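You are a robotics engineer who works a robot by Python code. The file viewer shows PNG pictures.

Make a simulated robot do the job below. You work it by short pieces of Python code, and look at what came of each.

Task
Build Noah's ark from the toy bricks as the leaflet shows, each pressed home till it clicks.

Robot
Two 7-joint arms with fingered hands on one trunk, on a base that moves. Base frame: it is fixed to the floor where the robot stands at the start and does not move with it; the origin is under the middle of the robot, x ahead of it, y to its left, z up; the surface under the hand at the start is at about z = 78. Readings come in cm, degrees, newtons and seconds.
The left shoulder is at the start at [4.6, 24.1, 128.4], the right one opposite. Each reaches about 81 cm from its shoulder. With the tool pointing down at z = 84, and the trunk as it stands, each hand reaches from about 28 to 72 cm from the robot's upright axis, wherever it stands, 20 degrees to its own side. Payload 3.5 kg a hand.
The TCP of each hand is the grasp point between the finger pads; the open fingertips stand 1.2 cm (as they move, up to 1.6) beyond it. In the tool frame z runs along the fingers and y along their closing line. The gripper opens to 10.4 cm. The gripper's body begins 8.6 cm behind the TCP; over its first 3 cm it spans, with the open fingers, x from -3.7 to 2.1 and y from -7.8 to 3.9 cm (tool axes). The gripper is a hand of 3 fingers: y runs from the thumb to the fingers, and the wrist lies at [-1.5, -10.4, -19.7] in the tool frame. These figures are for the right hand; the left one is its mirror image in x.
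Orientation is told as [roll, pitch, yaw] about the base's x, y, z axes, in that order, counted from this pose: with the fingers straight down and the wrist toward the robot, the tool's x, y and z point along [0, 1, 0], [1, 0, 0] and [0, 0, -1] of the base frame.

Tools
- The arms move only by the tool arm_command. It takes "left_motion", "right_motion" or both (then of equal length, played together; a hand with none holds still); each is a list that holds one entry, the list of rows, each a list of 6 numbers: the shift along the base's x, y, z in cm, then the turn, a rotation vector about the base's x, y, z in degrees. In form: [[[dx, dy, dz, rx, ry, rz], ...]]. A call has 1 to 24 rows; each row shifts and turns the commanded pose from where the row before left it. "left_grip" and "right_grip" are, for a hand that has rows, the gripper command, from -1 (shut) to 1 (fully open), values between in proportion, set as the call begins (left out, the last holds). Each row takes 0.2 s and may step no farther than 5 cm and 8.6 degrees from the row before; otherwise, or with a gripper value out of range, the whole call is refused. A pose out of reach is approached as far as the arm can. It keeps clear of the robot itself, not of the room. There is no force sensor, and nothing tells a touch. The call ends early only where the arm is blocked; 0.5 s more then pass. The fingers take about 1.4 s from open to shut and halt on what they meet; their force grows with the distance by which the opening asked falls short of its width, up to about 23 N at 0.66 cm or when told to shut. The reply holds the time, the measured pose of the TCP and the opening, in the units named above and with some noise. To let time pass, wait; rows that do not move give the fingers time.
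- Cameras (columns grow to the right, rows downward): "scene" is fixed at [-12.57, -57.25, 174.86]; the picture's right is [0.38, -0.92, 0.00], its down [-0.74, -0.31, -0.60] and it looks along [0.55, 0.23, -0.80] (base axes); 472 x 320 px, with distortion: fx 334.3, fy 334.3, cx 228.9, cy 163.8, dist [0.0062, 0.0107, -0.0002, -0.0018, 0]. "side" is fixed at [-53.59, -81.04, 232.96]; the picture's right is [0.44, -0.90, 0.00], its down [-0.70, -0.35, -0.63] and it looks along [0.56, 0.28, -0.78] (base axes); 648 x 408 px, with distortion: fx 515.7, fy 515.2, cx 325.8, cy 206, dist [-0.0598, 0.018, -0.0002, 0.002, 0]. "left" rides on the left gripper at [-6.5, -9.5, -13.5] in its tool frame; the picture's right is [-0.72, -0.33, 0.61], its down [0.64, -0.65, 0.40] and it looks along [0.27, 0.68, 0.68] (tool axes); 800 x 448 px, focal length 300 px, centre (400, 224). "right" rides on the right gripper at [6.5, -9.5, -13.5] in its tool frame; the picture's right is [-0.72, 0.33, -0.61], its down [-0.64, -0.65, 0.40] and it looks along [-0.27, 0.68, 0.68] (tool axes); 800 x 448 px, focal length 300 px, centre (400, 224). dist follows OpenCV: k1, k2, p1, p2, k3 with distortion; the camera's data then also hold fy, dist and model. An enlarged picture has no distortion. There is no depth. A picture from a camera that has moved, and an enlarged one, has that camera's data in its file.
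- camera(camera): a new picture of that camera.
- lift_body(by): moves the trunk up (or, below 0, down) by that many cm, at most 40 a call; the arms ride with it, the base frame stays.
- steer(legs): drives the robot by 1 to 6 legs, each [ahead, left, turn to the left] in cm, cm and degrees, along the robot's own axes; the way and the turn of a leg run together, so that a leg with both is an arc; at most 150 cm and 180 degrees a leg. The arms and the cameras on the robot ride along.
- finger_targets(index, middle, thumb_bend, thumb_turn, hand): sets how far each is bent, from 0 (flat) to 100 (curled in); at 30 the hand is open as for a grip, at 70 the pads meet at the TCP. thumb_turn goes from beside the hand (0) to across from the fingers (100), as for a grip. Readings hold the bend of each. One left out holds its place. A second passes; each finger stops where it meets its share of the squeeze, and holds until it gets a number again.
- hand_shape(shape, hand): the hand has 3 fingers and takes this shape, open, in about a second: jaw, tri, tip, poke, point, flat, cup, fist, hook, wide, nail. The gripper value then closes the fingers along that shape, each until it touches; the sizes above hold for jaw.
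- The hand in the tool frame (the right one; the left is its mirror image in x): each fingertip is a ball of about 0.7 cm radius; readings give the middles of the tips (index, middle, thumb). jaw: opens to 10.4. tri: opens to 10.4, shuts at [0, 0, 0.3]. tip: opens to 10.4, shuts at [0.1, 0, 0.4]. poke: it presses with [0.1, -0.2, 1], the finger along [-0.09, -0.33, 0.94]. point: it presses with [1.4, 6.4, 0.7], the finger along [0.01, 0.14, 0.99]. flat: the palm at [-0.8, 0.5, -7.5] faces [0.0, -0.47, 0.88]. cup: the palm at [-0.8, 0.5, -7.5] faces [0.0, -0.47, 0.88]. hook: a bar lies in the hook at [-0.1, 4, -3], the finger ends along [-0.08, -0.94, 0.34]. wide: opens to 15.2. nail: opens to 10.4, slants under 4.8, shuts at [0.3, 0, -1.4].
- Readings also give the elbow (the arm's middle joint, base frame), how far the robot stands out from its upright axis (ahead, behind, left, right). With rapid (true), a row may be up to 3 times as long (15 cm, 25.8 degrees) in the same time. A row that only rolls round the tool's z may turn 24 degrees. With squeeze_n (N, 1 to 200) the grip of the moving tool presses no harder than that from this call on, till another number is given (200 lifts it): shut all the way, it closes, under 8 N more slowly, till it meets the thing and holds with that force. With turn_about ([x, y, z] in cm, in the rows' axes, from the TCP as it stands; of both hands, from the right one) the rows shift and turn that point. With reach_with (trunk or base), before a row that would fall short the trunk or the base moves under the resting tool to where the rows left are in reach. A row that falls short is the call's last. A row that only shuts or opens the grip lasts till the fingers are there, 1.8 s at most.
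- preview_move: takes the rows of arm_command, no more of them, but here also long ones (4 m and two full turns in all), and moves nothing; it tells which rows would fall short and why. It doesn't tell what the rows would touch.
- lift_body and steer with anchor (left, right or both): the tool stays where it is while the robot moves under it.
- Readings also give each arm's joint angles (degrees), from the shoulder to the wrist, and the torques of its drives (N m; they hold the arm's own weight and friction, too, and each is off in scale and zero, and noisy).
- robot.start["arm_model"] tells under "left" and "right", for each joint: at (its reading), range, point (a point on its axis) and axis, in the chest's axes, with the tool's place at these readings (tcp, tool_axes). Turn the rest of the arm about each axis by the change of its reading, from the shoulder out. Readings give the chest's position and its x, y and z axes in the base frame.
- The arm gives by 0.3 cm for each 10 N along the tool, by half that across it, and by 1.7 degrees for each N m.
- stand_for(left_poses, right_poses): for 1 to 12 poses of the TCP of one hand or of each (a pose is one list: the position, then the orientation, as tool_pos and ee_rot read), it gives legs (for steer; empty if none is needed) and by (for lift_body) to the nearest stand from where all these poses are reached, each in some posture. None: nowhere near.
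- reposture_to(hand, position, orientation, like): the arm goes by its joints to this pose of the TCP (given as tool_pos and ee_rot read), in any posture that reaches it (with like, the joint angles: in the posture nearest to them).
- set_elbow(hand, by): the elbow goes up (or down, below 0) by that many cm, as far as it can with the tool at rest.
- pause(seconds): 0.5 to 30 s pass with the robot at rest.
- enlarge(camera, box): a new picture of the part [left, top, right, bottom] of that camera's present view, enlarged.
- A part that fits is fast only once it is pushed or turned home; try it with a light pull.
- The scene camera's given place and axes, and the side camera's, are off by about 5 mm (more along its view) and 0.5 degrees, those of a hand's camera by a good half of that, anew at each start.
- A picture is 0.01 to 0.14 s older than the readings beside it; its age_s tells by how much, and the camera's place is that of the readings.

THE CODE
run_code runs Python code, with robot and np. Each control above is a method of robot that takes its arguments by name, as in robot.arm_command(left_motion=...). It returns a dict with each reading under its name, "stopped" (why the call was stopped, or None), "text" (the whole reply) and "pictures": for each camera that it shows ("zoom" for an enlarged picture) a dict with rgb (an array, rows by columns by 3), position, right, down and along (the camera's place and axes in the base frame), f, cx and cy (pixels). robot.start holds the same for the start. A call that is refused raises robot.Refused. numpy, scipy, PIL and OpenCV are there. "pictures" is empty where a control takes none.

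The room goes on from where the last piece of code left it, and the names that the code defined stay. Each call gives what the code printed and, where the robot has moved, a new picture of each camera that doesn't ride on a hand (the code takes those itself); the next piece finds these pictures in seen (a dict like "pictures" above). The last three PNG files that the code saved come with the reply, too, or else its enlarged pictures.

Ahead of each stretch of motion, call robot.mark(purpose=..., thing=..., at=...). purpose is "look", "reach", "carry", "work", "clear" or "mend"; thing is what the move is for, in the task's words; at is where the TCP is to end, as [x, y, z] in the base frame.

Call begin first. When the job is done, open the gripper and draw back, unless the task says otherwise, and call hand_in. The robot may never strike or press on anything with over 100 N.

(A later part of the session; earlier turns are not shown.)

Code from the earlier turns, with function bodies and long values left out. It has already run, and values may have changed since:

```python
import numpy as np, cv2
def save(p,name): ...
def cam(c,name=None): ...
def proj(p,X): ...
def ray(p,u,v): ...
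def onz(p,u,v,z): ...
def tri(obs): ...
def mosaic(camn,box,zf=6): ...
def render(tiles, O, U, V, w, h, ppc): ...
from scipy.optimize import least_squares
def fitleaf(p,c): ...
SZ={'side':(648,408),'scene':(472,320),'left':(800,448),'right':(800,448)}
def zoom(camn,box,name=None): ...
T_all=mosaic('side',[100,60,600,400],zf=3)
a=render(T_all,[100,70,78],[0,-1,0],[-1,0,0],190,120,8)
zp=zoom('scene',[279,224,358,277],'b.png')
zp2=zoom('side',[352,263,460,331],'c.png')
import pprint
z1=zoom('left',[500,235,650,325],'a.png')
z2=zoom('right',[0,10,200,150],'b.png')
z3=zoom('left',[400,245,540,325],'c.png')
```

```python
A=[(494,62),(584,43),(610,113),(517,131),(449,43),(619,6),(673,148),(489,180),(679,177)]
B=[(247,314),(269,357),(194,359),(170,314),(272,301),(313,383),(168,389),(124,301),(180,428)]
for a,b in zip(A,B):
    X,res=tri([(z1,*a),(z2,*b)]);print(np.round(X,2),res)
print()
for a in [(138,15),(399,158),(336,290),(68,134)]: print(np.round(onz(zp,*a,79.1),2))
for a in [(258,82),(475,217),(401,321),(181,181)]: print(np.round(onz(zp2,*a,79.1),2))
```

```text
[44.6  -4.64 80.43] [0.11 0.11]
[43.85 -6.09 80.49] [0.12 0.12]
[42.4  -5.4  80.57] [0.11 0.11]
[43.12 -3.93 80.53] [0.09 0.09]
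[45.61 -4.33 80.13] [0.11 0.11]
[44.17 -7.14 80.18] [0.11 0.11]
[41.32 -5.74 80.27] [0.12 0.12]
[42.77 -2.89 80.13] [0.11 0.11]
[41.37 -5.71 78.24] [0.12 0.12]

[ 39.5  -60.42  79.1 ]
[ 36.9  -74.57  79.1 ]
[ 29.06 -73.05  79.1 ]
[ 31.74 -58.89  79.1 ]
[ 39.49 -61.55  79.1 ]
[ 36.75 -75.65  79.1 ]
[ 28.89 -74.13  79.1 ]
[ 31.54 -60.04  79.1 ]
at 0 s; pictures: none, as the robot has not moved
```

```python
from scipy.spatial.transform import Rotation as Rot
from scipy.spatial import ConvexHull
from scipy.ndimage import map_coordinates
G=dict(P=1.6,H=1.92,HP=0.64,hs=0.40,ri=0.27,ro=0.47,rt=0.40,gap=0.01,low=0.36)
def mkT(pos,rv=(0,0,0)):
    T=np.eye(4);T[:3,:3]=Rot.from_rotvec(np.radians(rv)).as_matrix();T[:3,3]=pos;return T
def Tz(x,y,z,yaw): return mkT([x,y,z],[0,0,yaw])
def ap(T,X): return np.asarray(X,float)@T[:3,:3].T+T[:3,3]
inv=np.linalg.inv
def desc(T):
    e=Rot.from_matrix(T[:3,:3]).as_euler('xyz',degrees=True);return np.round(np.r_[T[:3,3],e],2)
class Part:
    def __init__(s,kind,nx,ny,h):
        s.kind,s.nx,s.ny,s.h=kind,nx,ny,h;s.build()
    def build(s):
        P=G['P'];a=s.nx*P/2-G['gap'];b=s.ny*P/2-G['gap'];h=s.h
        xs=(np.arange(s.nx)-(s.nx-1)/2)*P;ys=(np.arange(s.ny)-(s.ny-1)/2)*P
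        if s.kind=='slope': ys=ys[-1:]
        s.studs=np.array([(x,y) for x in xs for y in ys])
        segs=[]
        if s.kind=='round':
            t=np.linspace(0,2*np.pi,48,endpoint=False)
            Vx=np.array([(a*np.cos(k),a*np.sin(k),z) for k in t for z in (0,h)])
        else:
            prof=[(-b,0),(b,0),(b,h),(-b,h)] if s.kind=='box' else [(-b,0),(b,0),(b,h),(b-P+G['gap'],h),(-b,G['low'])]
            Vx=np.array([(x,y,z) for x in (-a,a) for y,z in prof])
            for i,(y,z) in enumerate(prof):
                segs.append(((-a,y,z),(a,y,z)));y2,z2=prof[(i+1)%len(prof)]
                for x in (-a,a): segs.append(((x,y,z),(x,y2,z2)))
        s.V=Vx;s.eq=np.unique(np.round(ConvexHull(Vx).equations,5),axis=0)
        pts=[];tan=[];typ=[];nin=[]
        for p,q in segs:
            p=np.array(p);q=np.array(q);L=np.linalg.norm(q-p);n=max(1,int(L/0.2))
            for k in range(n):
                f=(k+.5)/n
                if min(f,1-f)*L<0.1: continue
                pts.append(p+f*(q-p));tan.append((q-p)/L);typ.append(2 if max(p[2],q[2])==0 else 1)
        def circ(c,r,n,ty):
            for k in np.linspace(0,2*np.pi,n,endpoint=False):
                pts.append(np.array(c)+r*np.array([np.cos(k),np.sin(k),0]));tan.append(np.array([-np.sin(k),np.cos(k),0]));typ.append(ty)
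        if s.kind=='round': circ((0,0,0),a,48,2);circ((0,0,h),a,48,1)
        for x,y in s.studs: circ((x,y,h+G['hs']),G['ri'],16,0)
        s.pts=np.array(pts);s.tan=np.array(tan);s.typ=np.array(typ)
    def hides(s,o,X):
        # o camera, X points (local frame): True where the segment X->o passes through the part
        d=o-X;L=np.linalg.norm(d,axis=1);d=d/L[:,None]
        num=-(X@s.eq[:,:3].T+s.eq[:,3]+0.012);den=d@s.eq[:,:3].T
        with np.errstate(divide='ignore',invalid='ignore'): t=num/den
        tin=np.where(den<0,t,-1e9).max(1);tout=np.where(den>0,t,1e9).min(1)
        hid=(np.maximum(tin,0)<np.minimum(tout,L))
        for zz,r in ((0.05,G['ro']+.03),(G['hs']*.5,G['ro']+.03),(G['hs']-0.02,G['rt']+.03)):
            t=(s.h+zz-X[:,2])/d[:,2];Q=X[:,:2]+t[:,None]*d[:,:2]
            dd=np.linalg.norm(Q[:,None,:]-s.studs[None],axis=2).min(1)
            hid|=(t>0)&(dd<r)
        return hid
def mkparts():
    global PT
    H=G['H'];PT=dict(base=Part('box',10,6,G['HP']),b26=Part('box',6,2,H),p44=Part('box',4,4,G['HP']),b24=Part('box',4,2,H),s42=Part('slope',4,2,H),b22=Part('box',2,2,H),r22=Part('round',2,2,H),s23=Part('slope',2,3,H))
mkparts()
def camT(p):
    T=np.eye(4);R=np.stack([p['right'],p['down'],p['along']],1);u,_,vt=np.linalg.svd(R);T[:3,:3]=u@vt;T[:3,3]=p['position'];return T
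def pj(p,Tc,X):
    Y=(X-Tc[:3,3])@Tc[:3,:3];return np.stack([p['cx']+p['f']*Y[:,0]/Y[:,2],p['cy']+p['f']*Y[:,1]/Y[:,2]],1)
def smooth(p,sig):
    k=('sm',sig)
    if k not in p: p[k]=cv2.GaussianBlur(np.sqrt(np.asarray(p['rgb']).astype(np.float32)/255)*255,(0,0),sig)
    return p[k]
def visible(p,Tc,part,T,occ,types=(0,1,2)):
    X=ap(T,part.pts);ok=np.isin(part.typ,types)
    ok&=~part.hides(ap(inv(T),Tc[:3,3]),part.pts)
    for q,Tq in occ:
        Ti=inv(Tq);ok&=~q.hides(ap(Ti,Tc[:3,3]),ap(Ti,X))
    u=pj(p,Tc,X);h,w=p['rgb'].shape[:2]
    ok&=(u[:,0]>5)&(u[:,0]<w-5)&(u[:,1]>5)&(u[:,1]<h-5)&(((X-Tc[:3,3])@Tc[:3,2])>1)
    if p.get('mask') is not None:
        i=np.clip(u.astype(int),0,[w-1,h-1]);ok&=~p['mask'][i[:,1],i[:,0]]
    return ok
def match(p,Tc,part,T,Rcm,occ=(),types=(0,1,2),thr=2.0):
    ok=visible(p,Tc,part,T,occ,types);idx=np.where(ok)[0]
    if len(idx)==0: return None
    X=ap(T,part.pts[idx]);u=pj(p,Tc,X);t=pj(p,Tc,X+0.01*part.tan[idx]@T[:3,:3].T)-u
    t/=np.linalg.norm(t,axis=1)[:,None];n=np.stack([-t[:,1],t[:,0]],1) # outward for circles seen from above
    sc=p['f']/np.mean((X-Tc[:3,3])@Tc[:3,2]);R=max(2.0,Rcm*sc)
    sig=1.0 if sc<45 else 1.5
    s=np.arange(-np.ceil(R)-1,np.ceil(R)+1.01,0.5);Q=u[:,None,:]+s[None,:,None]*n[:,None,:]
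    im=cv2.remap(smooth(p,sig),(Q[...,0]-.5).astype(np.float32),(Q[...,1]-.5).astype(np.float32),cv2.INTER_CUBIC,borderMode=cv2.BORDER_REPLICATE)
    g=(im[:,2:]-im[:,:-2]);s=s[1:-1]
    mag=np.linalg.norm(g,axis=2);hole=part.typ[idx]==0
    mag[hole]=np.maximum(g[hole].sum(2)/np.sqrt(3),0)
    pk=np.zeros_like(mag,bool);pk[:,1:-1]=(mag[:,1:-1]>=mag[:,:-2])&(mag[:,1:-1]>mag[:,2:])
    score=np.where(pk,mag*np.exp(-0.5*(s/R)**2*2)[None],0);j=score.argmax(1);r=np.arange(len(j));good=(score[r,j]>0)&(mag[r,j]>thr)
    j=np.clip(j,1,len(s)-2);a,b,c=mag[r,j-1],mag[r,j],mag[r,j+1]
    off=s[j]+0.5*np.clip(0.5*(a-c)/np.minimum(a-2*b+c,-1e-6),-1,1)
    w=np.clip(b/12,0.2,1)
    return dict(idx=idx[good],u=(u+off[:,None]*n)[good],n=n[good],w=w[good],sc=sc,off=off[good],typ=part.typ[idx][good])
def resid(p,Tc,part,T,m):
    return ((pj(p,Tc,ap(T,part.pts[m['idx']]))-m['u'])*m['n']).sum(1)
def overlay(p,Tc,items,name=None,up=1,allpts=False):
    im=np.ascontiguousarray(np.asarray(p['rgb']).astype(np.uint8))
    if up!=1: im=cv2.resize(im,None,fx=up,fy=up,interpolation=cv2.INTER_CUBIC)
    else: im=im.copy()
    for i,(part,T) in enumerate(items):
        ok=visible(p,Tc,part,T,[it for k,it in enumerate(items) if k!=i])
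        for u in pj(p,Tc,ap(T,part.pts[ok])):
            cv2.circle(im,(int((u[0]*up-.5)*16),int((u[1]*up-.5)*16)),16,(0,255,255) if i%2==0 else (255,0,255),-1,cv2.LINE_AA,4)
    if name: save(im,name)
    return im
def fit(views,part,T,dof='xyzY',Rs=(0.25,0.2,0.12,0.08,0.05,0.04),occ=(),types=(0,1,2),prior=None,verbose=True):
    # views: list of (picture,Tcam). dof of x y z (world) and R P Y (about the part's origin)
    sel=['xyzRPY'.index(c) for c in dof];T0=T.copy();x=np.zeros(len(sel))
    def TT(x):
        v=np.zeros(6);v[sel]=x;Tn=T0.copy();Tn[:3,:3]=Rot.from_rotvec(np.radians(v[3:])).as_matrix()@T0[:3,:3];Tn[:3,3]+=v[:3];return Tn
    for R in Rs:
        T=TT(x);ms=[(p,Tc,match(p,Tc,part,T,R,occ,types)) for p,Tc in views];ms=[m for m in ms if m[2] is not None and len(m[2]['idx'])]
        def f(x):
            T=TT(x);r=[resid(p,Tc,part,T,m)*m['w']/max(0.6,m['sc']*R*0.25) for p,Tc,m in ms]
            if prior is not None: r.append(np.repeat(x/np.array(prior)[sel]/3,9))
            return np.concatenate(r)
        s=least_squares(f,x,loss='cauchy');x=s.x
    T=TT(x)
    r=np.concatenate([resid(p,Tc,part,T,m) for p,Tc,m in ms])
    try: sd=np.sqrt(np.diag(inv(s.jac.T@s.jac)))*2
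    except Exception: sd=None
    if verbose: print(desc(T),'n',len(r),'med px',np.round(np.median(np.abs(r)),2),'sd',np.round(sd,3))
    return T
def init2(p,Tc,a,b,la,lb,z):
    # two clicked points a,b (at height z) with their local coords
    def oz(u):
        d=Tc[:3,:3]@np.array([(u[0]-p['cx'])/p['f'],(u[1]-p['cy'])/p['f'],1]);return Tc[:3,3]+d*(z-Tc[2,3])/d[2]
    A,B=oz(a),oz(b);la=np.array(la,float);lb=np.array(lb,float)
    yaw=np.arctan2(*(B-A)[1::-1])-np.arctan2(*(lb-la)[1::-1]);T=Tz(0,0,0,np.degrees(yaw));T[:3,3]=(A+B)/2-ap(T,(la+lb)/2);return T
zt=G['H']+G['hs']
T=init2(z1,camT(z1),(175,163),(320,349),(-2.4,.8,zt),(2.4,-.8,zt),80.5);Tw=fit([(z1,camT(z1))],PT['b24'],T)
T=init2(z1,camT(z1),(494,62),(610,113),(-.8,.8,zt),(.8,-.8,zt),80.5);Ty=fit([(z1,camT(z1))],PT['b22'],T)
overlay(z1,camT(z1),[(PT['b24'],Tw),(PT['b22'],Ty)],'a.png',2)
T=init2(z3,camT(z3),(268,100),(334,349),(-2.4,2.4,1.04),(2.4,-2.4,1.04),79.3);Tp=fit([(z3,camT(z3))],PT['p44'],T)
overlay(z3,camT(z3),[(PT['p44'],Tp)],'b.png',2);
```

```text
[  44.11    1.92   78.34    0.      0.   -163.04] n 290 med px 0.48 sd [0.015 0.004 0.044 0.082]
[  43.35   -5.     78.29    0.      0.   -116.72] n 163 med px 0.46 sd [0.026 0.012 0.083 0.167]
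[  51.9    11.49   78.4     0.      0.   -149.5 ] n 420 med px 0.58 sd [0.024 0.014 0.039 0.094]
at 0 s; pictures: a.png, b.png
```

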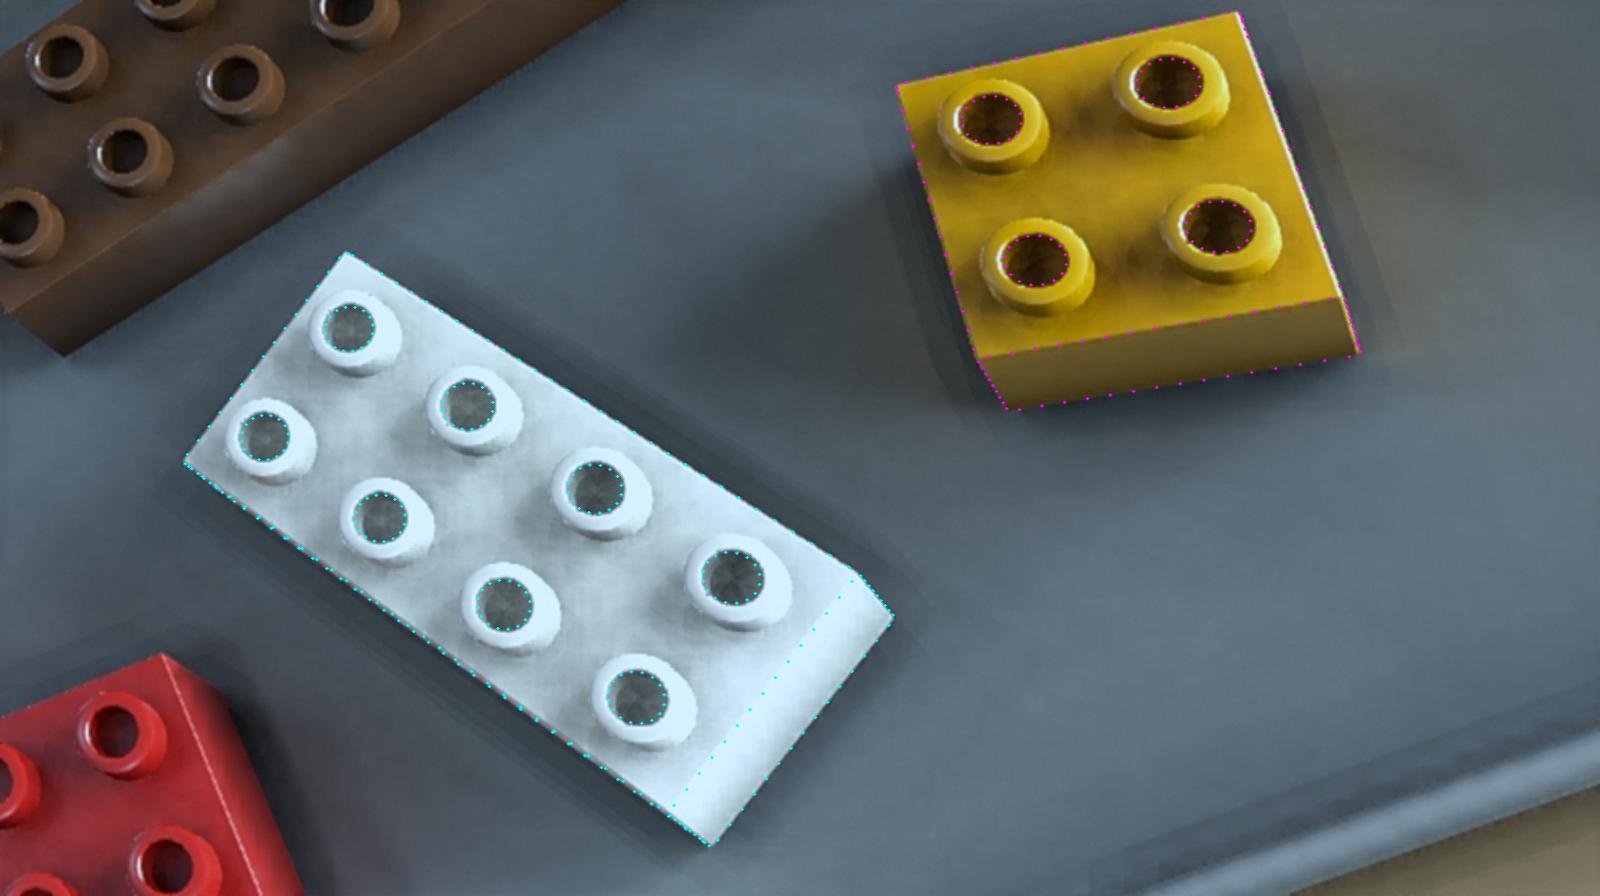

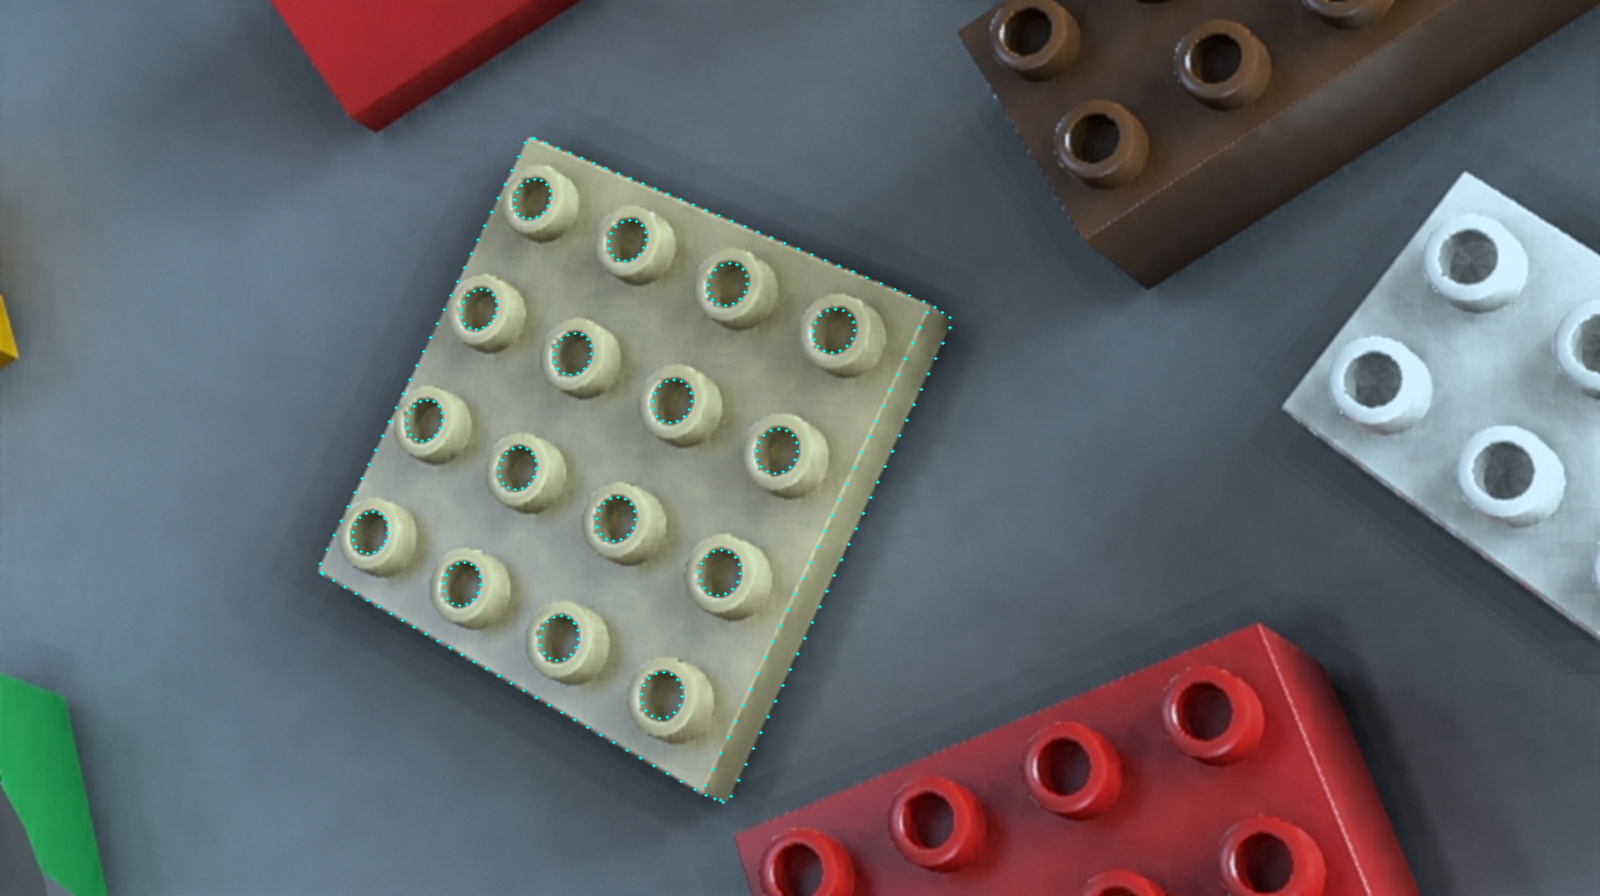

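```python
SC=np.array([-12.57,-57.25,174.86])
def fromtop(u,v,z):
    X=np.array([75-v/25,25-u/25,79.5]);return SC+(X-SC)*(z-SC[2])/(79.5-SC[2])
def initb(kind,a,b,la,lb):
    z=78.3+PT[kind].h+G['hs'];A=fromtop(*a,z);B_=fromtop(*b,z);la=np.array(la);lb=np.array(lb)
    yaw=np.arctan2(*(B_-A)[1::-1])-np.arctan2(*(lb-la)[::-1]);T=Tz(0,0,0,np.degrees(yaw));T[:2,3]=((A+B_)/2-ap(T,np.r_[(la+lb)/2,0]))[:2];T[2,3]=78.3;return [kind,T]
BR=dict(
 brownA=initb('b26',(503,558),(704,615),(-4,.8),(4,-.8)),
 brownB=initb('b26',(411,186),(468,31),(-4,.8),(2.4,-.8)),
 tanA=initb('p44',(258,558),(423,601),(-2.4,2.4),(2.4,-2.4)),
 tanB=initb('p44',(638,310),(808,321),(-2.4,2.4),(2.4,-2.4)),
 whiteA=initb('b24',(562,692),(556,820),(-2.4,.8),(2.4,-.8)),
 whiteB=initb('b24',(72,122),(200,129),(-2.4,.8),(2.4,-.8)),
 redA=initb('s42',(323,342),(442,355),(-2.4,.8),(2.4,.8)),
 redB=initb('s42',(932,165),(883,55),(-2.4,.8),(2.4,.8)),
 y22=initb('b22',(724,747),(743,803),(-.8,.8),(.8,-.8)),
 yround=initb('r22',(510,422),(545,465),(-.8,.8),(.8,-.8)),
 yslope=initb('s23',(119,312),(114,352),(-.8,1.6),(.8,1.6)),
 red24=initb('b24',(317,720),(429,788),(-2.4,.8),(2.4,-.8)),
 green=initb('b22',(31,507),(65,553),(-.8,.8),(.8,-.8)))
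def zoomat(camn,X,size,ref=None,Tc=None,name=None):
    # enlarged picture about the point X, size cm high at least
    ref=ref or REF[camn];Tc=camT(ref) if Tc is None else Tc
    W,Hh=SZ[camn];u=pj(ref,Tc,np.array([X],float))[0];d=(np.array(X)-Tc[:3,3])@Tc[:3,2]
    hh=max(Hh/6,min(Hh,size*ref['f']/d));ww=hh*W/Hh
    return zoom(camn,[u[0]-ww/2,u[1]-hh/2,u[0]+ww/2,u[1]+hh/2],name)
REF={c:cam(c) for c in SZ}
VW={}
for n,(k,T) in BR.items():
    z=zoomat('scene',T[:3,3]+[0,0,1],10);VW[n]={'scene':z}
    print(n,end=' ');BR[n][1]=fit([(z,camT(z))],PT[k],T,dof='xyY')
zb=zoom('left',[530,155,664,230])
T=init2(z2,camT(z2),(511,313),(561,358),(-.8,.8,zt),(.8,-.8,zt),80.55);BR['bround']=['r22',fit([(z2,camT(z2))],PT['r22'],T)];VW['bround']={}
Tb=init2(zp,camT(zp),(138,15),(336,290),(-7.2,4,1.04),(7.2,-4,1.04),79.04);Tb=fit([(zp,camT(zp))],PT['base'],Tb,dof='xyY')
items=[(PT[k],T) for k,T in BR.values()]
z=zoom('left',[360,80,680,350]);overlay(z,camT(z),items,'a.png',2)
z=zoom('right',[0,0,320,180]);overlay(z,camT(z),items,'b.png',2)
z=zoom('side',[195,135,330,225]);overlay(z,camT(z),items,'c.png',2);
```

```text
brownA [ 50.76   0.13  78.3    0.     0.   -94.55] n 393 med px 0.18 sd [0.007 0.009 0.136]
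brownB [70.54  6.57 78.3   0.    0.   -5.53] n 399 med px 0.3 sd [0.011 0.01  0.184]
tanA [ 51.88  11.45  78.3    0.     0.   -59.6 ] n 439 med px 0.16 sd [0.008 0.008 0.163]
tanB [ 62.51  -3.88  78.3    0.     0.   -48.91] n 444 med px 0.26 sd [0.009 0.009 0.177]
whiteA [  44.1     1.93   78.3     0.      0.   -162.99] n 283 med px 0.29 sd [0.011 0.009 0.244]
whiteB [ 69.04  18.63  78.3    0.     0.   -75.12] n 282 med px 0.33 sd [0.013 0.013 0.382]
redA [ 59.39   9.02  78.3    0.     0.   -97.77] n 222 med px 0.37 sd [0.014 0.015 0.381]
redB [ 70.01 -12.59  78.3    0.     0.    24.51] n 249 med px 0.21 sd [0.017 0.011 0.221]
y22 [  43.31   -4.92   78.3     0.      0.   -116.94] n 180 med px 0.24 sd [0.011 0.012 0.432]
yround [ 56.41   3.14  78.3    0.     0.   -93.62] n 124 med px 0.24 sd [0.016 0.016 0.886]
yslope [ 61.14  21.08  78.3    0.     0.   171.37] n 169 med px 0.49 sd [0.02  0.023 0.632]
red24 [  44.15    9.33   78.3     0.      0.   -103.  ] n 293 med px 0.24 sd [0.009 0.011 0.225]
green [  52.99   22.15   78.3     0.      0.   -100.85] n 178 med px 0.29 sd [0.014 0.016 0.54 ]
[ 50.98  -8.73  77.82   0.     0.   -51.63] n 124 med px 0.49 sd [0.118 0.09  0.185 1.046]
[  34.3   -66.8    78.      0.      0.   -100.53] n 1283 med px 0.38 sd [0.004 0.004 0.04 ]
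at 0 s; pictures: a.png, b.png, c.png
```

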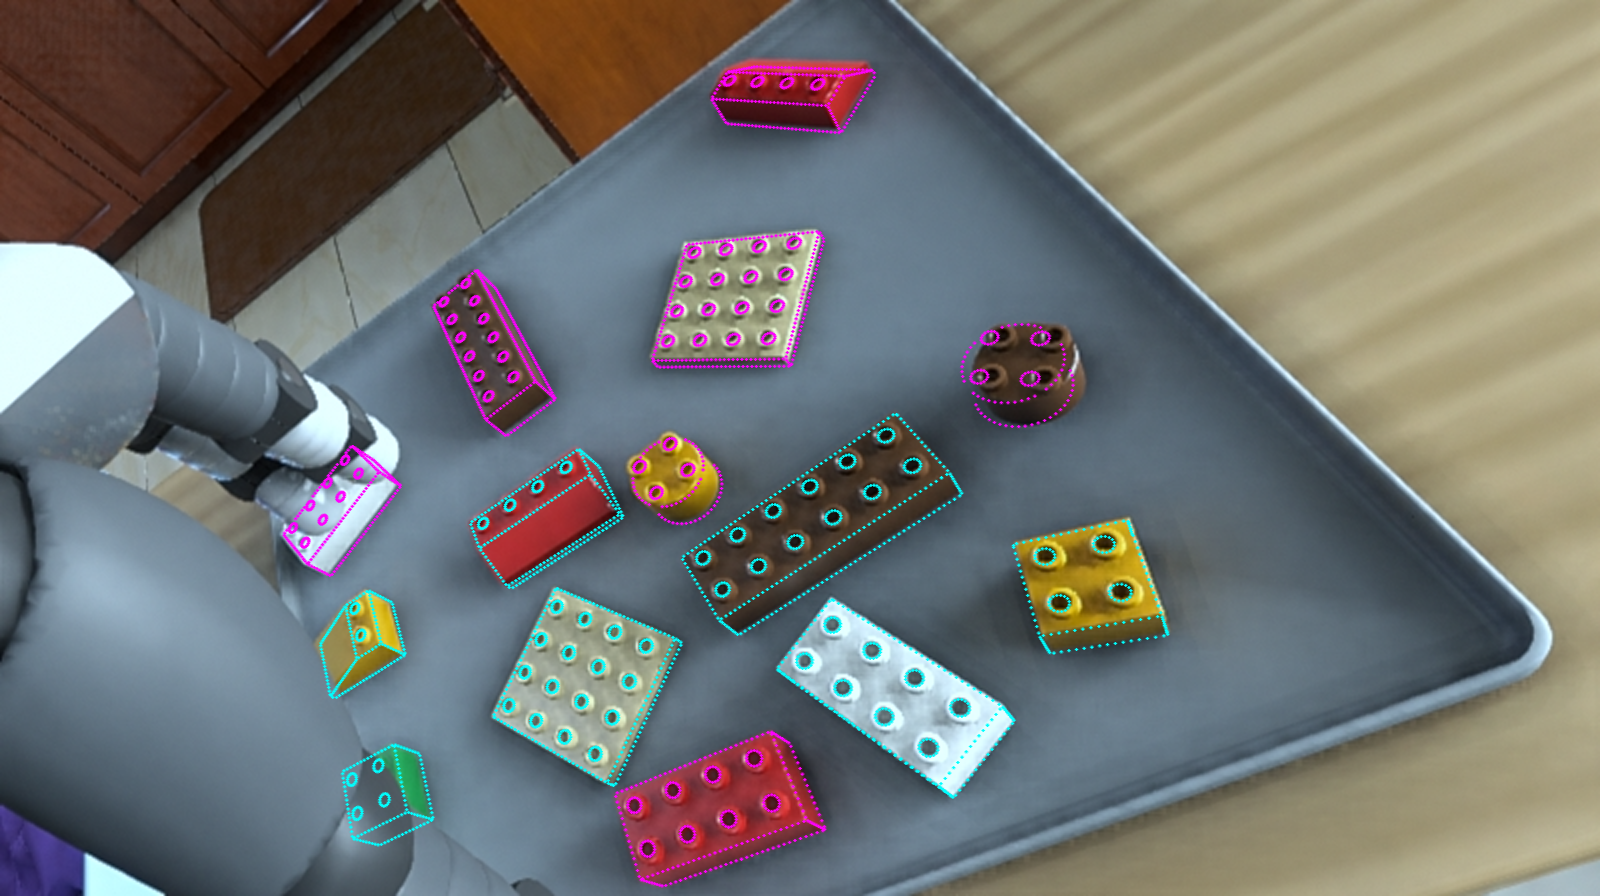

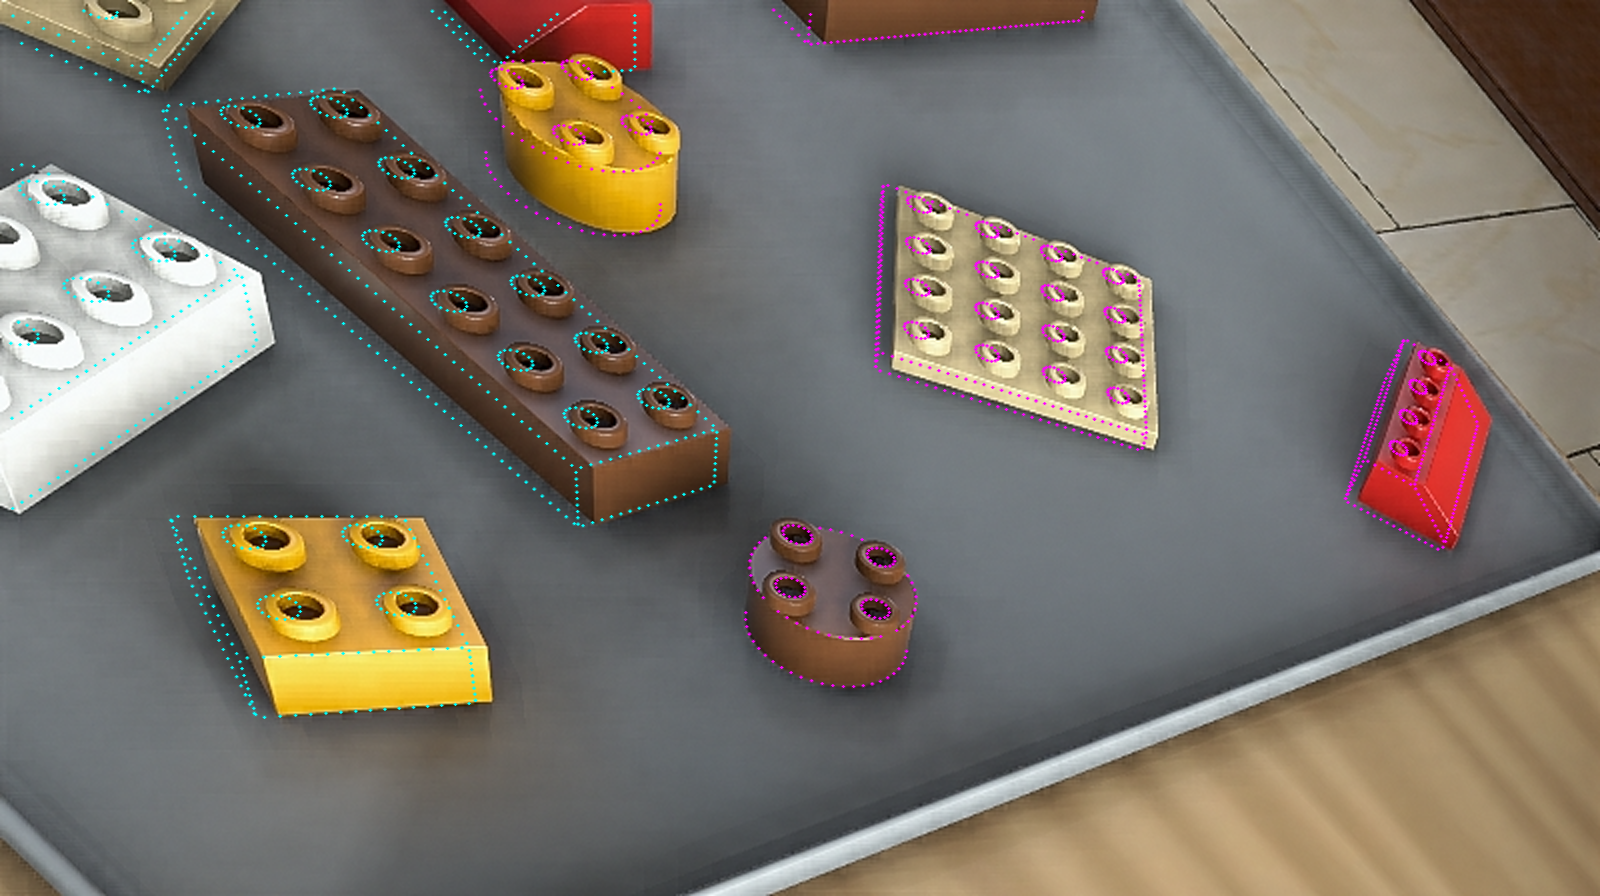

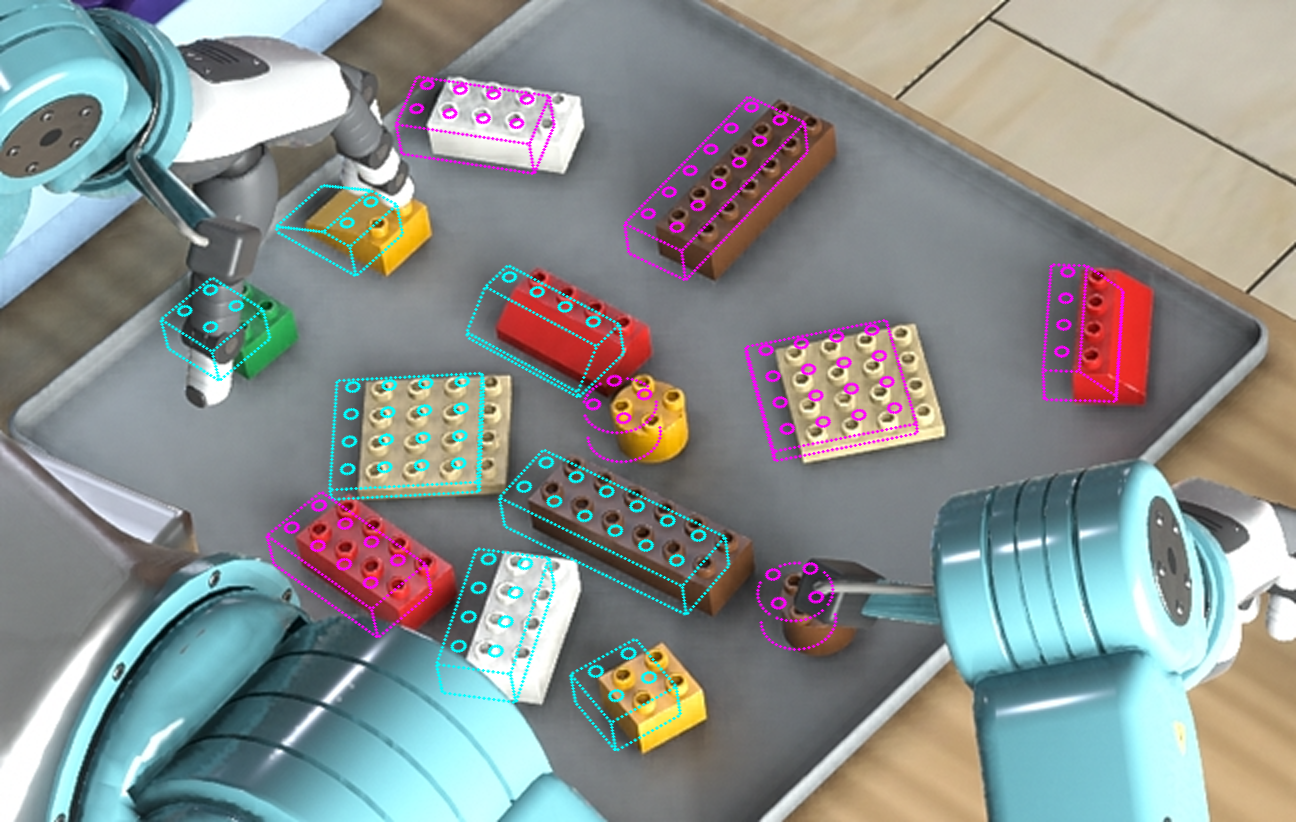

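```python
CAL={c:np.zeros(6) for c in SZ}
def cT(p,cal=None):
    c=CAL[p['cam']] if cal is None else cal
    return camT(p)@mkT(c[:3],c[3:])
BR['bround'][1]=fit([(zb,camT(zb))],PT['r22'],Tz(50.7,-9.1,78.3,-51.6),dof='xyY',Rs=(.4,.3,.2,.1,.05))
# rough camera offsets from clicked stud centres
def roughcal(p,pairs):
    def f(c):
        Tc=cT(p,c);r=[(pj(p,Tc,ap(BR[n][1],[l]))[0]-np.array(u))/2 for n,l,u in pairs]
        return np.r_[np.concatenate(r),c[:3]/0.4,c[3:]/0.4]
    s=least_squares(f,np.zeros(6));print(np.round(s.x,2),np.round(s.fun,1));return s.x
zr=zoom('right',[0,0,320,180])
CAL['right']=roughcal(zr,[('brownA',(-4,-.8,zt),(130,59)),('brownA',(4,.8,zt),(334,199)),('tanB',(-2.4,2.4,1.04),(466,102)),('tanB',(2.4,-2.4,1.04),(564,198)),('redB',(-2.4,.8,zt),(704,225)),('y22',(-.8,-.8,zt),(133,269))])
CAL['side']=roughcal(z,[('brownA',(-4,-.8,zt),(276,244)),('tanB',(-2.4,2.4,1.04),(397,176)),('redB',(-2.4,.8,zt),(546,178)),('whiteB',(2.4,-.8,zt),(273,61)),('tanA',(-2.4,2.4,1.04),(191,193))])
BR['base']=['base',Tb]
vis={'scene':[n for n in BR if n!='bround'],'side':['brownA','brownB','tanA','tanB','whiteA','whiteB','redA','redB','y22','yround','base'],
 'left':['brownA','brownB','tanA','tanB','whiteA','redA','redB','y22','yround','bround','red24'],'right':['brownA','tanB','whiteA','redB','y22','yround','bround']}
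OBS=[]
for c,ns in vis.items():
    for n in ns: OBS.append((zoomat(c,BR[n][1][:3,3]+[0,0,1],12 if n in('base',) else 9,Tc=camT(REF[c])@mkT(CAL[c][:3],CAL[c][3:])),n))
GK=['H','HP','hs','ri','gap','low']
def geojac():
    J={k:[] for k in PT};P0={k:v.pts.copy() for k,v in PT.items()}
    for g in GK:
        G[g]+=1e-5;mkparts()
        for k in PT: J[k].append((PT[k].pts-P0[k])/1e-5 if PT[k].pts.shape==P0[k].shape else np.zeros_like(P0[k]))
        G[g]-=1e-5
    mkparts();return {k:np.array(v) for k,v in J.items()}
G['gap']=0.013;G['low']=0.365;mkparts()
ZT=78.3;names=list(BR);cams=list(SZ)
for R in (0.3,0.2,0.1,0.06,0.04,0.04):
    J=geojac()
    M=[match(p,cT(p),PT[BR[n][0]],BR[n][1],R,[(PT[k],T) for m,(k,T) in BR.items() if m!=n and np.linalg.norm(T[:3,3]-BR[n][1][:3,3])<10]) for p,n in OBS]
    x0=np.r_[np.concatenate([CAL[c] for c in cams]),np.concatenate([desc(BR[n][1])[[0,1,5]] for n in names]),ZT,BR['base'][1][2,3],np.zeros(6)]
    def un(x):
        cal={c:x[6*i:6*i+6] for i,c in enumerate(cams)};o=24
        Ts={n:Tz(x[o+3*i],x[o+3*i+1],x[-7] if n=='base' else x[-8],x[o+3*i+2]) for i,n in enumerate(names)}
        return cal,Ts,x[-6:]
    CT0=[camT(p) for p,n in OBS]
    def f(x):
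        cal,Ts,dg=un(x);r=[];D={c:mkT(v[:3],v[3:]) for c,v in cal.items()};PP={k:PT[k].pts+np.tensordot(dg,J[k],1) for k in PT}
        for (p,n),m,C0 in zip(OBS,M,CT0):
            e=((pj(p,C0@D[p['cam']],ap(Ts[n],PP[BR[n][0]][m['idx']]))-m['u'])*m['n']).sum(1)*m['w']/max(.6,m['sc']*R*.25)
            r.append(np.sign(e)*np.sqrt(np.log1p(e*e))*0.5)
        for c in cams:
            sd=0.3 if c in('left','right') else 0.5;r.append(cal[c]/sd)
        r.append(dg/0.1)
        return np.concatenate(r)
    s=least_squares(f,x0,max_nfev=12,x_scale='jac');cal,Ts,dg=un(s.x);CAL.update(cal);ZT=s.x[-8]
    for n in names: BR[n][1]=Ts[n]
    for g,d in zip(GK,dg): G[g]+=d
    mkparts();print(R,{k:round(v,3) for k,v in G.items()},np.round(s.x[-8:-6],2))
for c in cams: print(c,np.round(CAL[c],2))
for n in names: print(n,desc(BR[n][1]))
```

```text
[ 50.5   -8.9   78.3    0.     0.   -50.79] n 125 med px 0.75 sd [0.009 0.007 0.589]
[-0.13 -0.01 -0.14 -0.04 -0.08 -0.1 ] [-0.   0.1  0.3  0.3 -0.1  0.3  0.3 -0.1 -0.1 -0.4 -0.3 -0.3 -0.3 -0.
 -0.3 -0.1 -0.2 -0.2]
[-0.1  -0.04  0.05  0.03 -0.31 -0.23] [ 0.1 -0.2  0.1 -0.1 -0.4 -0.5  0.1  0.5 -0.1  0.2 -0.3 -0.1  0.1  0.1
 -0.8 -0.6]
0.3 {'P': 1.6, 'H': np.float64(1.896), 'HP': np.float64(0.607), 'hs': np.float64(0.398), 'ri': np.float64(0.266), 'ro': 0.47, 'rt': 0.4, 'gap': np.float64(0.029), 'low': np.float64(0.098)} [78.43 78.08]
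0.2 {'P': 1.6, 'H': np.float64(1.897), 'HP': np.float64(0.609), 'hs': np.float64(0.399), 'ri': np.float64(0.275), 'ro': 0.47, 'rt': 0.4, 'gap': np.float64(0.029), 'low': np.float64(0.03)} [78.44 78.09]
0.1 {'P': 1.6, 'H': np.float64(1.895), 'HP': np.float64(0.61), 'hs': np.float64(0.403), 'ri': np.float64(0.279), 'ro': 0.47, 'rt': 0.4, 'gap': np.float64(0.029), 'low': np.float64(0.01)} [78.44 78.08]
0.06 {'P': 1.6, 'H': np.float64(1.892), 'HP': np.float64(0.612), 'hs': np.float64(0.405), 'ri': np.float64(0.283), 'ro': 0.47, 'rt': 0.4, 'gap': np.float64(0.028), 'low': np.float64(0.008)} [78.44 78.06]
0.04 {'P': 1.6, 'H': np.float64(1.888), 'HP': np.float64(0.607), 'hs': np.float64(0.407), 'ri': np.float64(0.284), 'ro': 0.47, 'rt': 0.4, 'gap': np.float64(0.027), 'low': np.float64(0.011)} [78.44 78.06]
0.04 {'P': 1.6, 'H': np.float64(1.886), 'HP': np.float64(0.607), 'hs': np.float64(0.408), 'ri': np.float64(0.284), 'ro': 0.47, 'rt': 0.4, 'gap': np.float64(0.027), 'low': np.float64(0.013)} [78.44 78.05]
side [ 0.19 -0.09  0.07  0.07 -0.32 -0.3 ]
scene [-0.22  0.27 -0.35  0.19  0.22 -0.03]
left [ 0.03 -0.09  0.2   0.14  0.13  0.05]
right [-0.   -0.03 -0.12  0.04  0.06 -0.17]
brownA [ 5.090e+01 -2.000e-02  7.844e+01  0.000e+00  0.000e+00 -9.452e+01]
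brownB [70.78  6.43 78.44  0.    0.   -5.47]
tanA [ 52.05  11.3   78.44   0.     0.   -59.64]
tanB [ 62.72  -4.02  78.44   0.     0.   -48.91]
whiteA [  44.24    1.77   78.44    0.      0.   -163.22]
whiteB [ 69.31  18.49  78.44   0.     0.   -75.  ]
redA [ 59.6    8.88  78.44   0.     0.   -97.51]
redB [ 70.24 -12.76  78.44   0.     0.    24.29]
y22 [  43.44   -5.1    78.44    0.      0.   -116.82]
yround [ 56.6    3.    78.44   0.     0.   -93.84]
yslope [ 61.32  20.92  78.44   0.     0.   172.07]
red24 [  44.28    9.16   78.44    0.      0.   -102.98]
green [  53.19   22.01   78.44    0.      0.   -100.69]
bround [ 50.54  -8.99  78.44   0.     0.   -51.36]
base [  34.38  -67.08   78.05    0.      0.   -100.61]
at 0 s; pictures: 115_zoom.png, 116_zoom.png, 117_zoom.png
```

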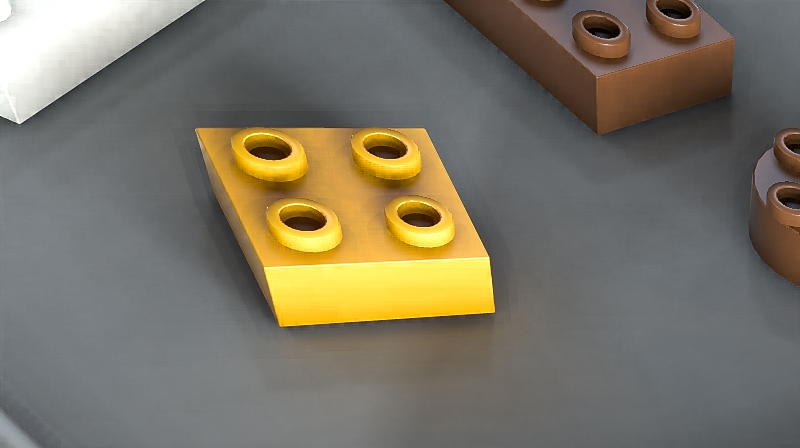

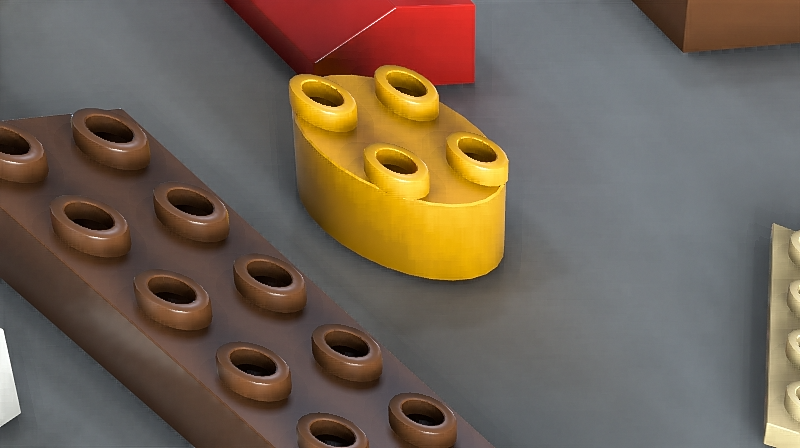

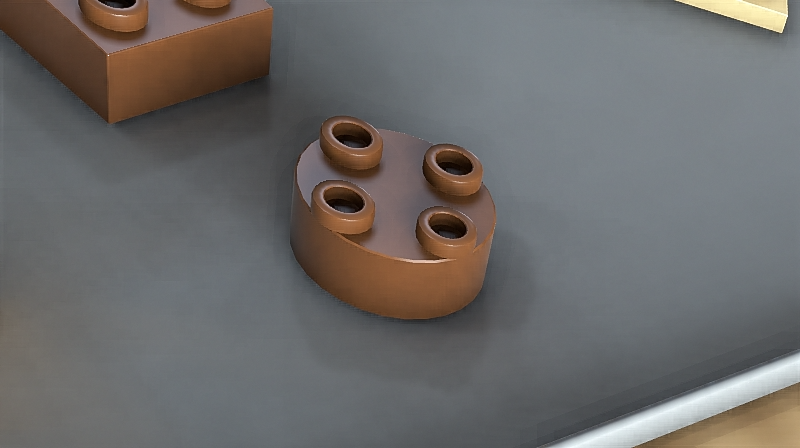

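```python
G['low']=0.3;mkparts()
ims=[]
for p,n in OBS:
    if n in('redA','redB','yslope') and p['cam']!='side':
        u=pj(p,cT(p),ap(BR[n][1],[[0,0,1]]))[0].astype(int);w=130 if p['cam']!='scene' else 90
        a=np.pad(np.asarray(p['rgb']),((200,200),(200,200),(0,0)))[u[1]+200-w:u[1]+200+w,u[0]+200-w:u[0]+200+w]
        ims.append(cv2.resize(a,(520,520),interpolation=cv2.INTER_CUBIC))
save(np.vstack([np.hstack(ims[:3]),np.hstack(ims[3:6])]),'a.png')
```

```text
at 0 s; pictures: a.png
```

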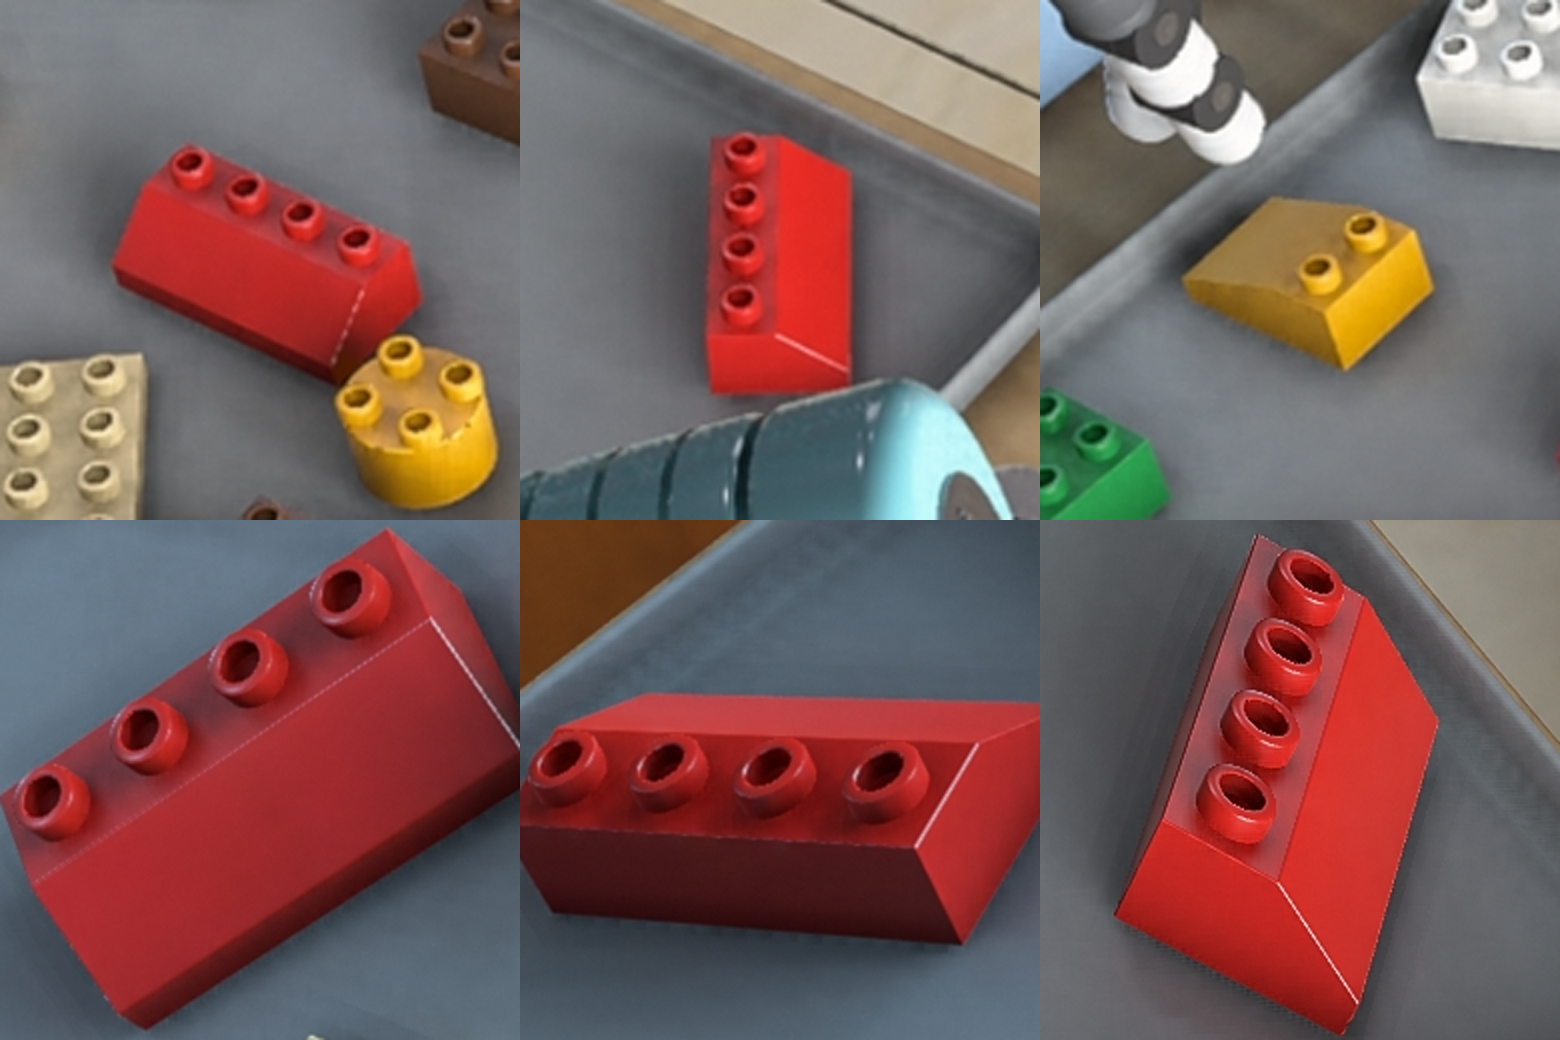

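```python
for low in (0.55,0.62,0.68,0.75):
    G['low']=low;mkparts()
    for n in ('redA','redB','yslope'):
        print(low,n,end=' ');T=fit([(p,cT(p)) for p,m in OBS if m==n],PT[BR[n][0]],BR[n][1],dof='xyY',Rs=(.15,.1,.06,.05))
        if low==0.62: BR[n][1]=T
G['low']=0.64;mkparts()
ims=[overlay(p,cT(p),[(PT[BR[n][0]],BR[n][1])]) for p,n in OBS if n in('redA','redB') and p['cam'] in('left','right')]
save(np.vstack(ims),'a.png')
AM=robot.start['arm_model']['right']
ax=np.array(AM['axis']);ax/=np.linalg.norm(ax,axis=1)[:,None];pt=np.array(AM['point']);q0=np.array(AM['at']);rng=np.array(AM['range'])
M0=np.eye(4);u,_,vt=np.linalg.svd(np.array(AM['tool_axes']).T);M0[:3,:3]=u@vt;M0[:3,3]=AM['tcp']
def fk(q,full=False):
    T=np.eye(4);Ts=[]
    for i in range(7):
        R=Rot.from_rotvec(ax[i]*np.radians(q[i]-q0[i])).as_matrix();E=np.eye(4);E[:3,:3]=R;E[:3,3]=pt[i]-R@pt[i];Ts.append(T);T=T@E
    return (T@M0,Ts) if full else T@M0
R0=np.array([[0,1,0],[1,0,0],[0,0,-1.]]).T
def toolT(pos,rot):
    T=np.eye(4);T[:3,:3]=Rot.from_euler('xyz',rot,degrees=True).as_matrix()@R0;T[:3,3]=pos;return T
def chestT(r):
    T=np.eye(4);T[:3,:3]=np.array(r['chest axes']).T;T[:3,3]=r['chest position'];return T
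print(np.round(chestT(robot.start)@fk(q0),3))
for y in (-10.6,79.4,-100.6):
    print(y,robot.stand_for(right_poses=[[34.4,-67.1,80,0,0,y],[34.4,-67.1,95,0,0,y]])['text'])
```

```text
0.55 redA [ 59.61   8.87  78.44   0.     0.   -97.45] n 734 med px 0.33 sd [0.004 0.004 0.117]
0.55 redB [ 70.24 -12.76  78.44   0.     0.    24.26] n 973 med px 0.32 sd [0.005 0.003 0.073]
0.55 yslope [ 61.33  20.94  78.44   0.     0.   171.99] n 180 med px 0.32 sd [0.014 0.019 0.449]
0.62 redA [ 59.61   8.87  78.44   0.     0.   -97.44] n 742 med px 0.27 sd [0.004 0.004 0.115]
0.62 redB [ 70.24 -12.76  78.44   0.     0.    24.21] n 1015 med px 0.33 sd [0.004 0.003 0.072]
0.62 yslope [ 61.32  20.93  78.44   0.     0.   172.15] n 182 med px 0.26 sd [0.014 0.018 0.426]
0.68 redA [ 59.6    8.87  78.44   0.     0.   -97.42] n 737 med px 0.27 sd [0.004 0.004 0.112]
0.68 redB [ 70.24 -12.76  78.44   0.     0.    24.28] n 1007 med px 0.28 sd [0.004 0.003 0.067]
0.68 yslope [ 61.31  20.91  78.44   0.     0.   172.29] n 178 med px 0.24 sd [0.014 0.016 0.43 ]
0.75 redA [ 59.6    8.87  78.44   0.     0.   -97.37] n 738 med px 0.36 sd [0.005 0.005 0.135]
0.75 redB [ 70.24 -12.76  78.44   0.     0.    24.3 ] n 1006 med px 0.29 sd [0.004 0.003 0.07 ]
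0.75 yslope [ 61.29  20.9   78.44   0.     0.   172.44] n 179 med px 0.33 sd [0.017 0.019 0.513]
[[-1.00000e-03  1.00000e+00 -0.00000e+00  3.65360e+01]
 [ 1.00000e+00  1.00000e-03 -1.00000e-03 -3.37400e+01]
 [-1.00000e-03 -0.00000e+00 -1.00000e+00  1.02441e+02]
 [ 0.00000e+00  0.00000e+00  0.00000e+00  1.00000e+00]]
-10.6 legs: []
by: -20.0
79.4 legs: [[7.5, -15.0, 0.0]]
by: -10.0
-100.6 legs: []
by: -10.0
at 0 s; pictures: scene, side, a.png
```

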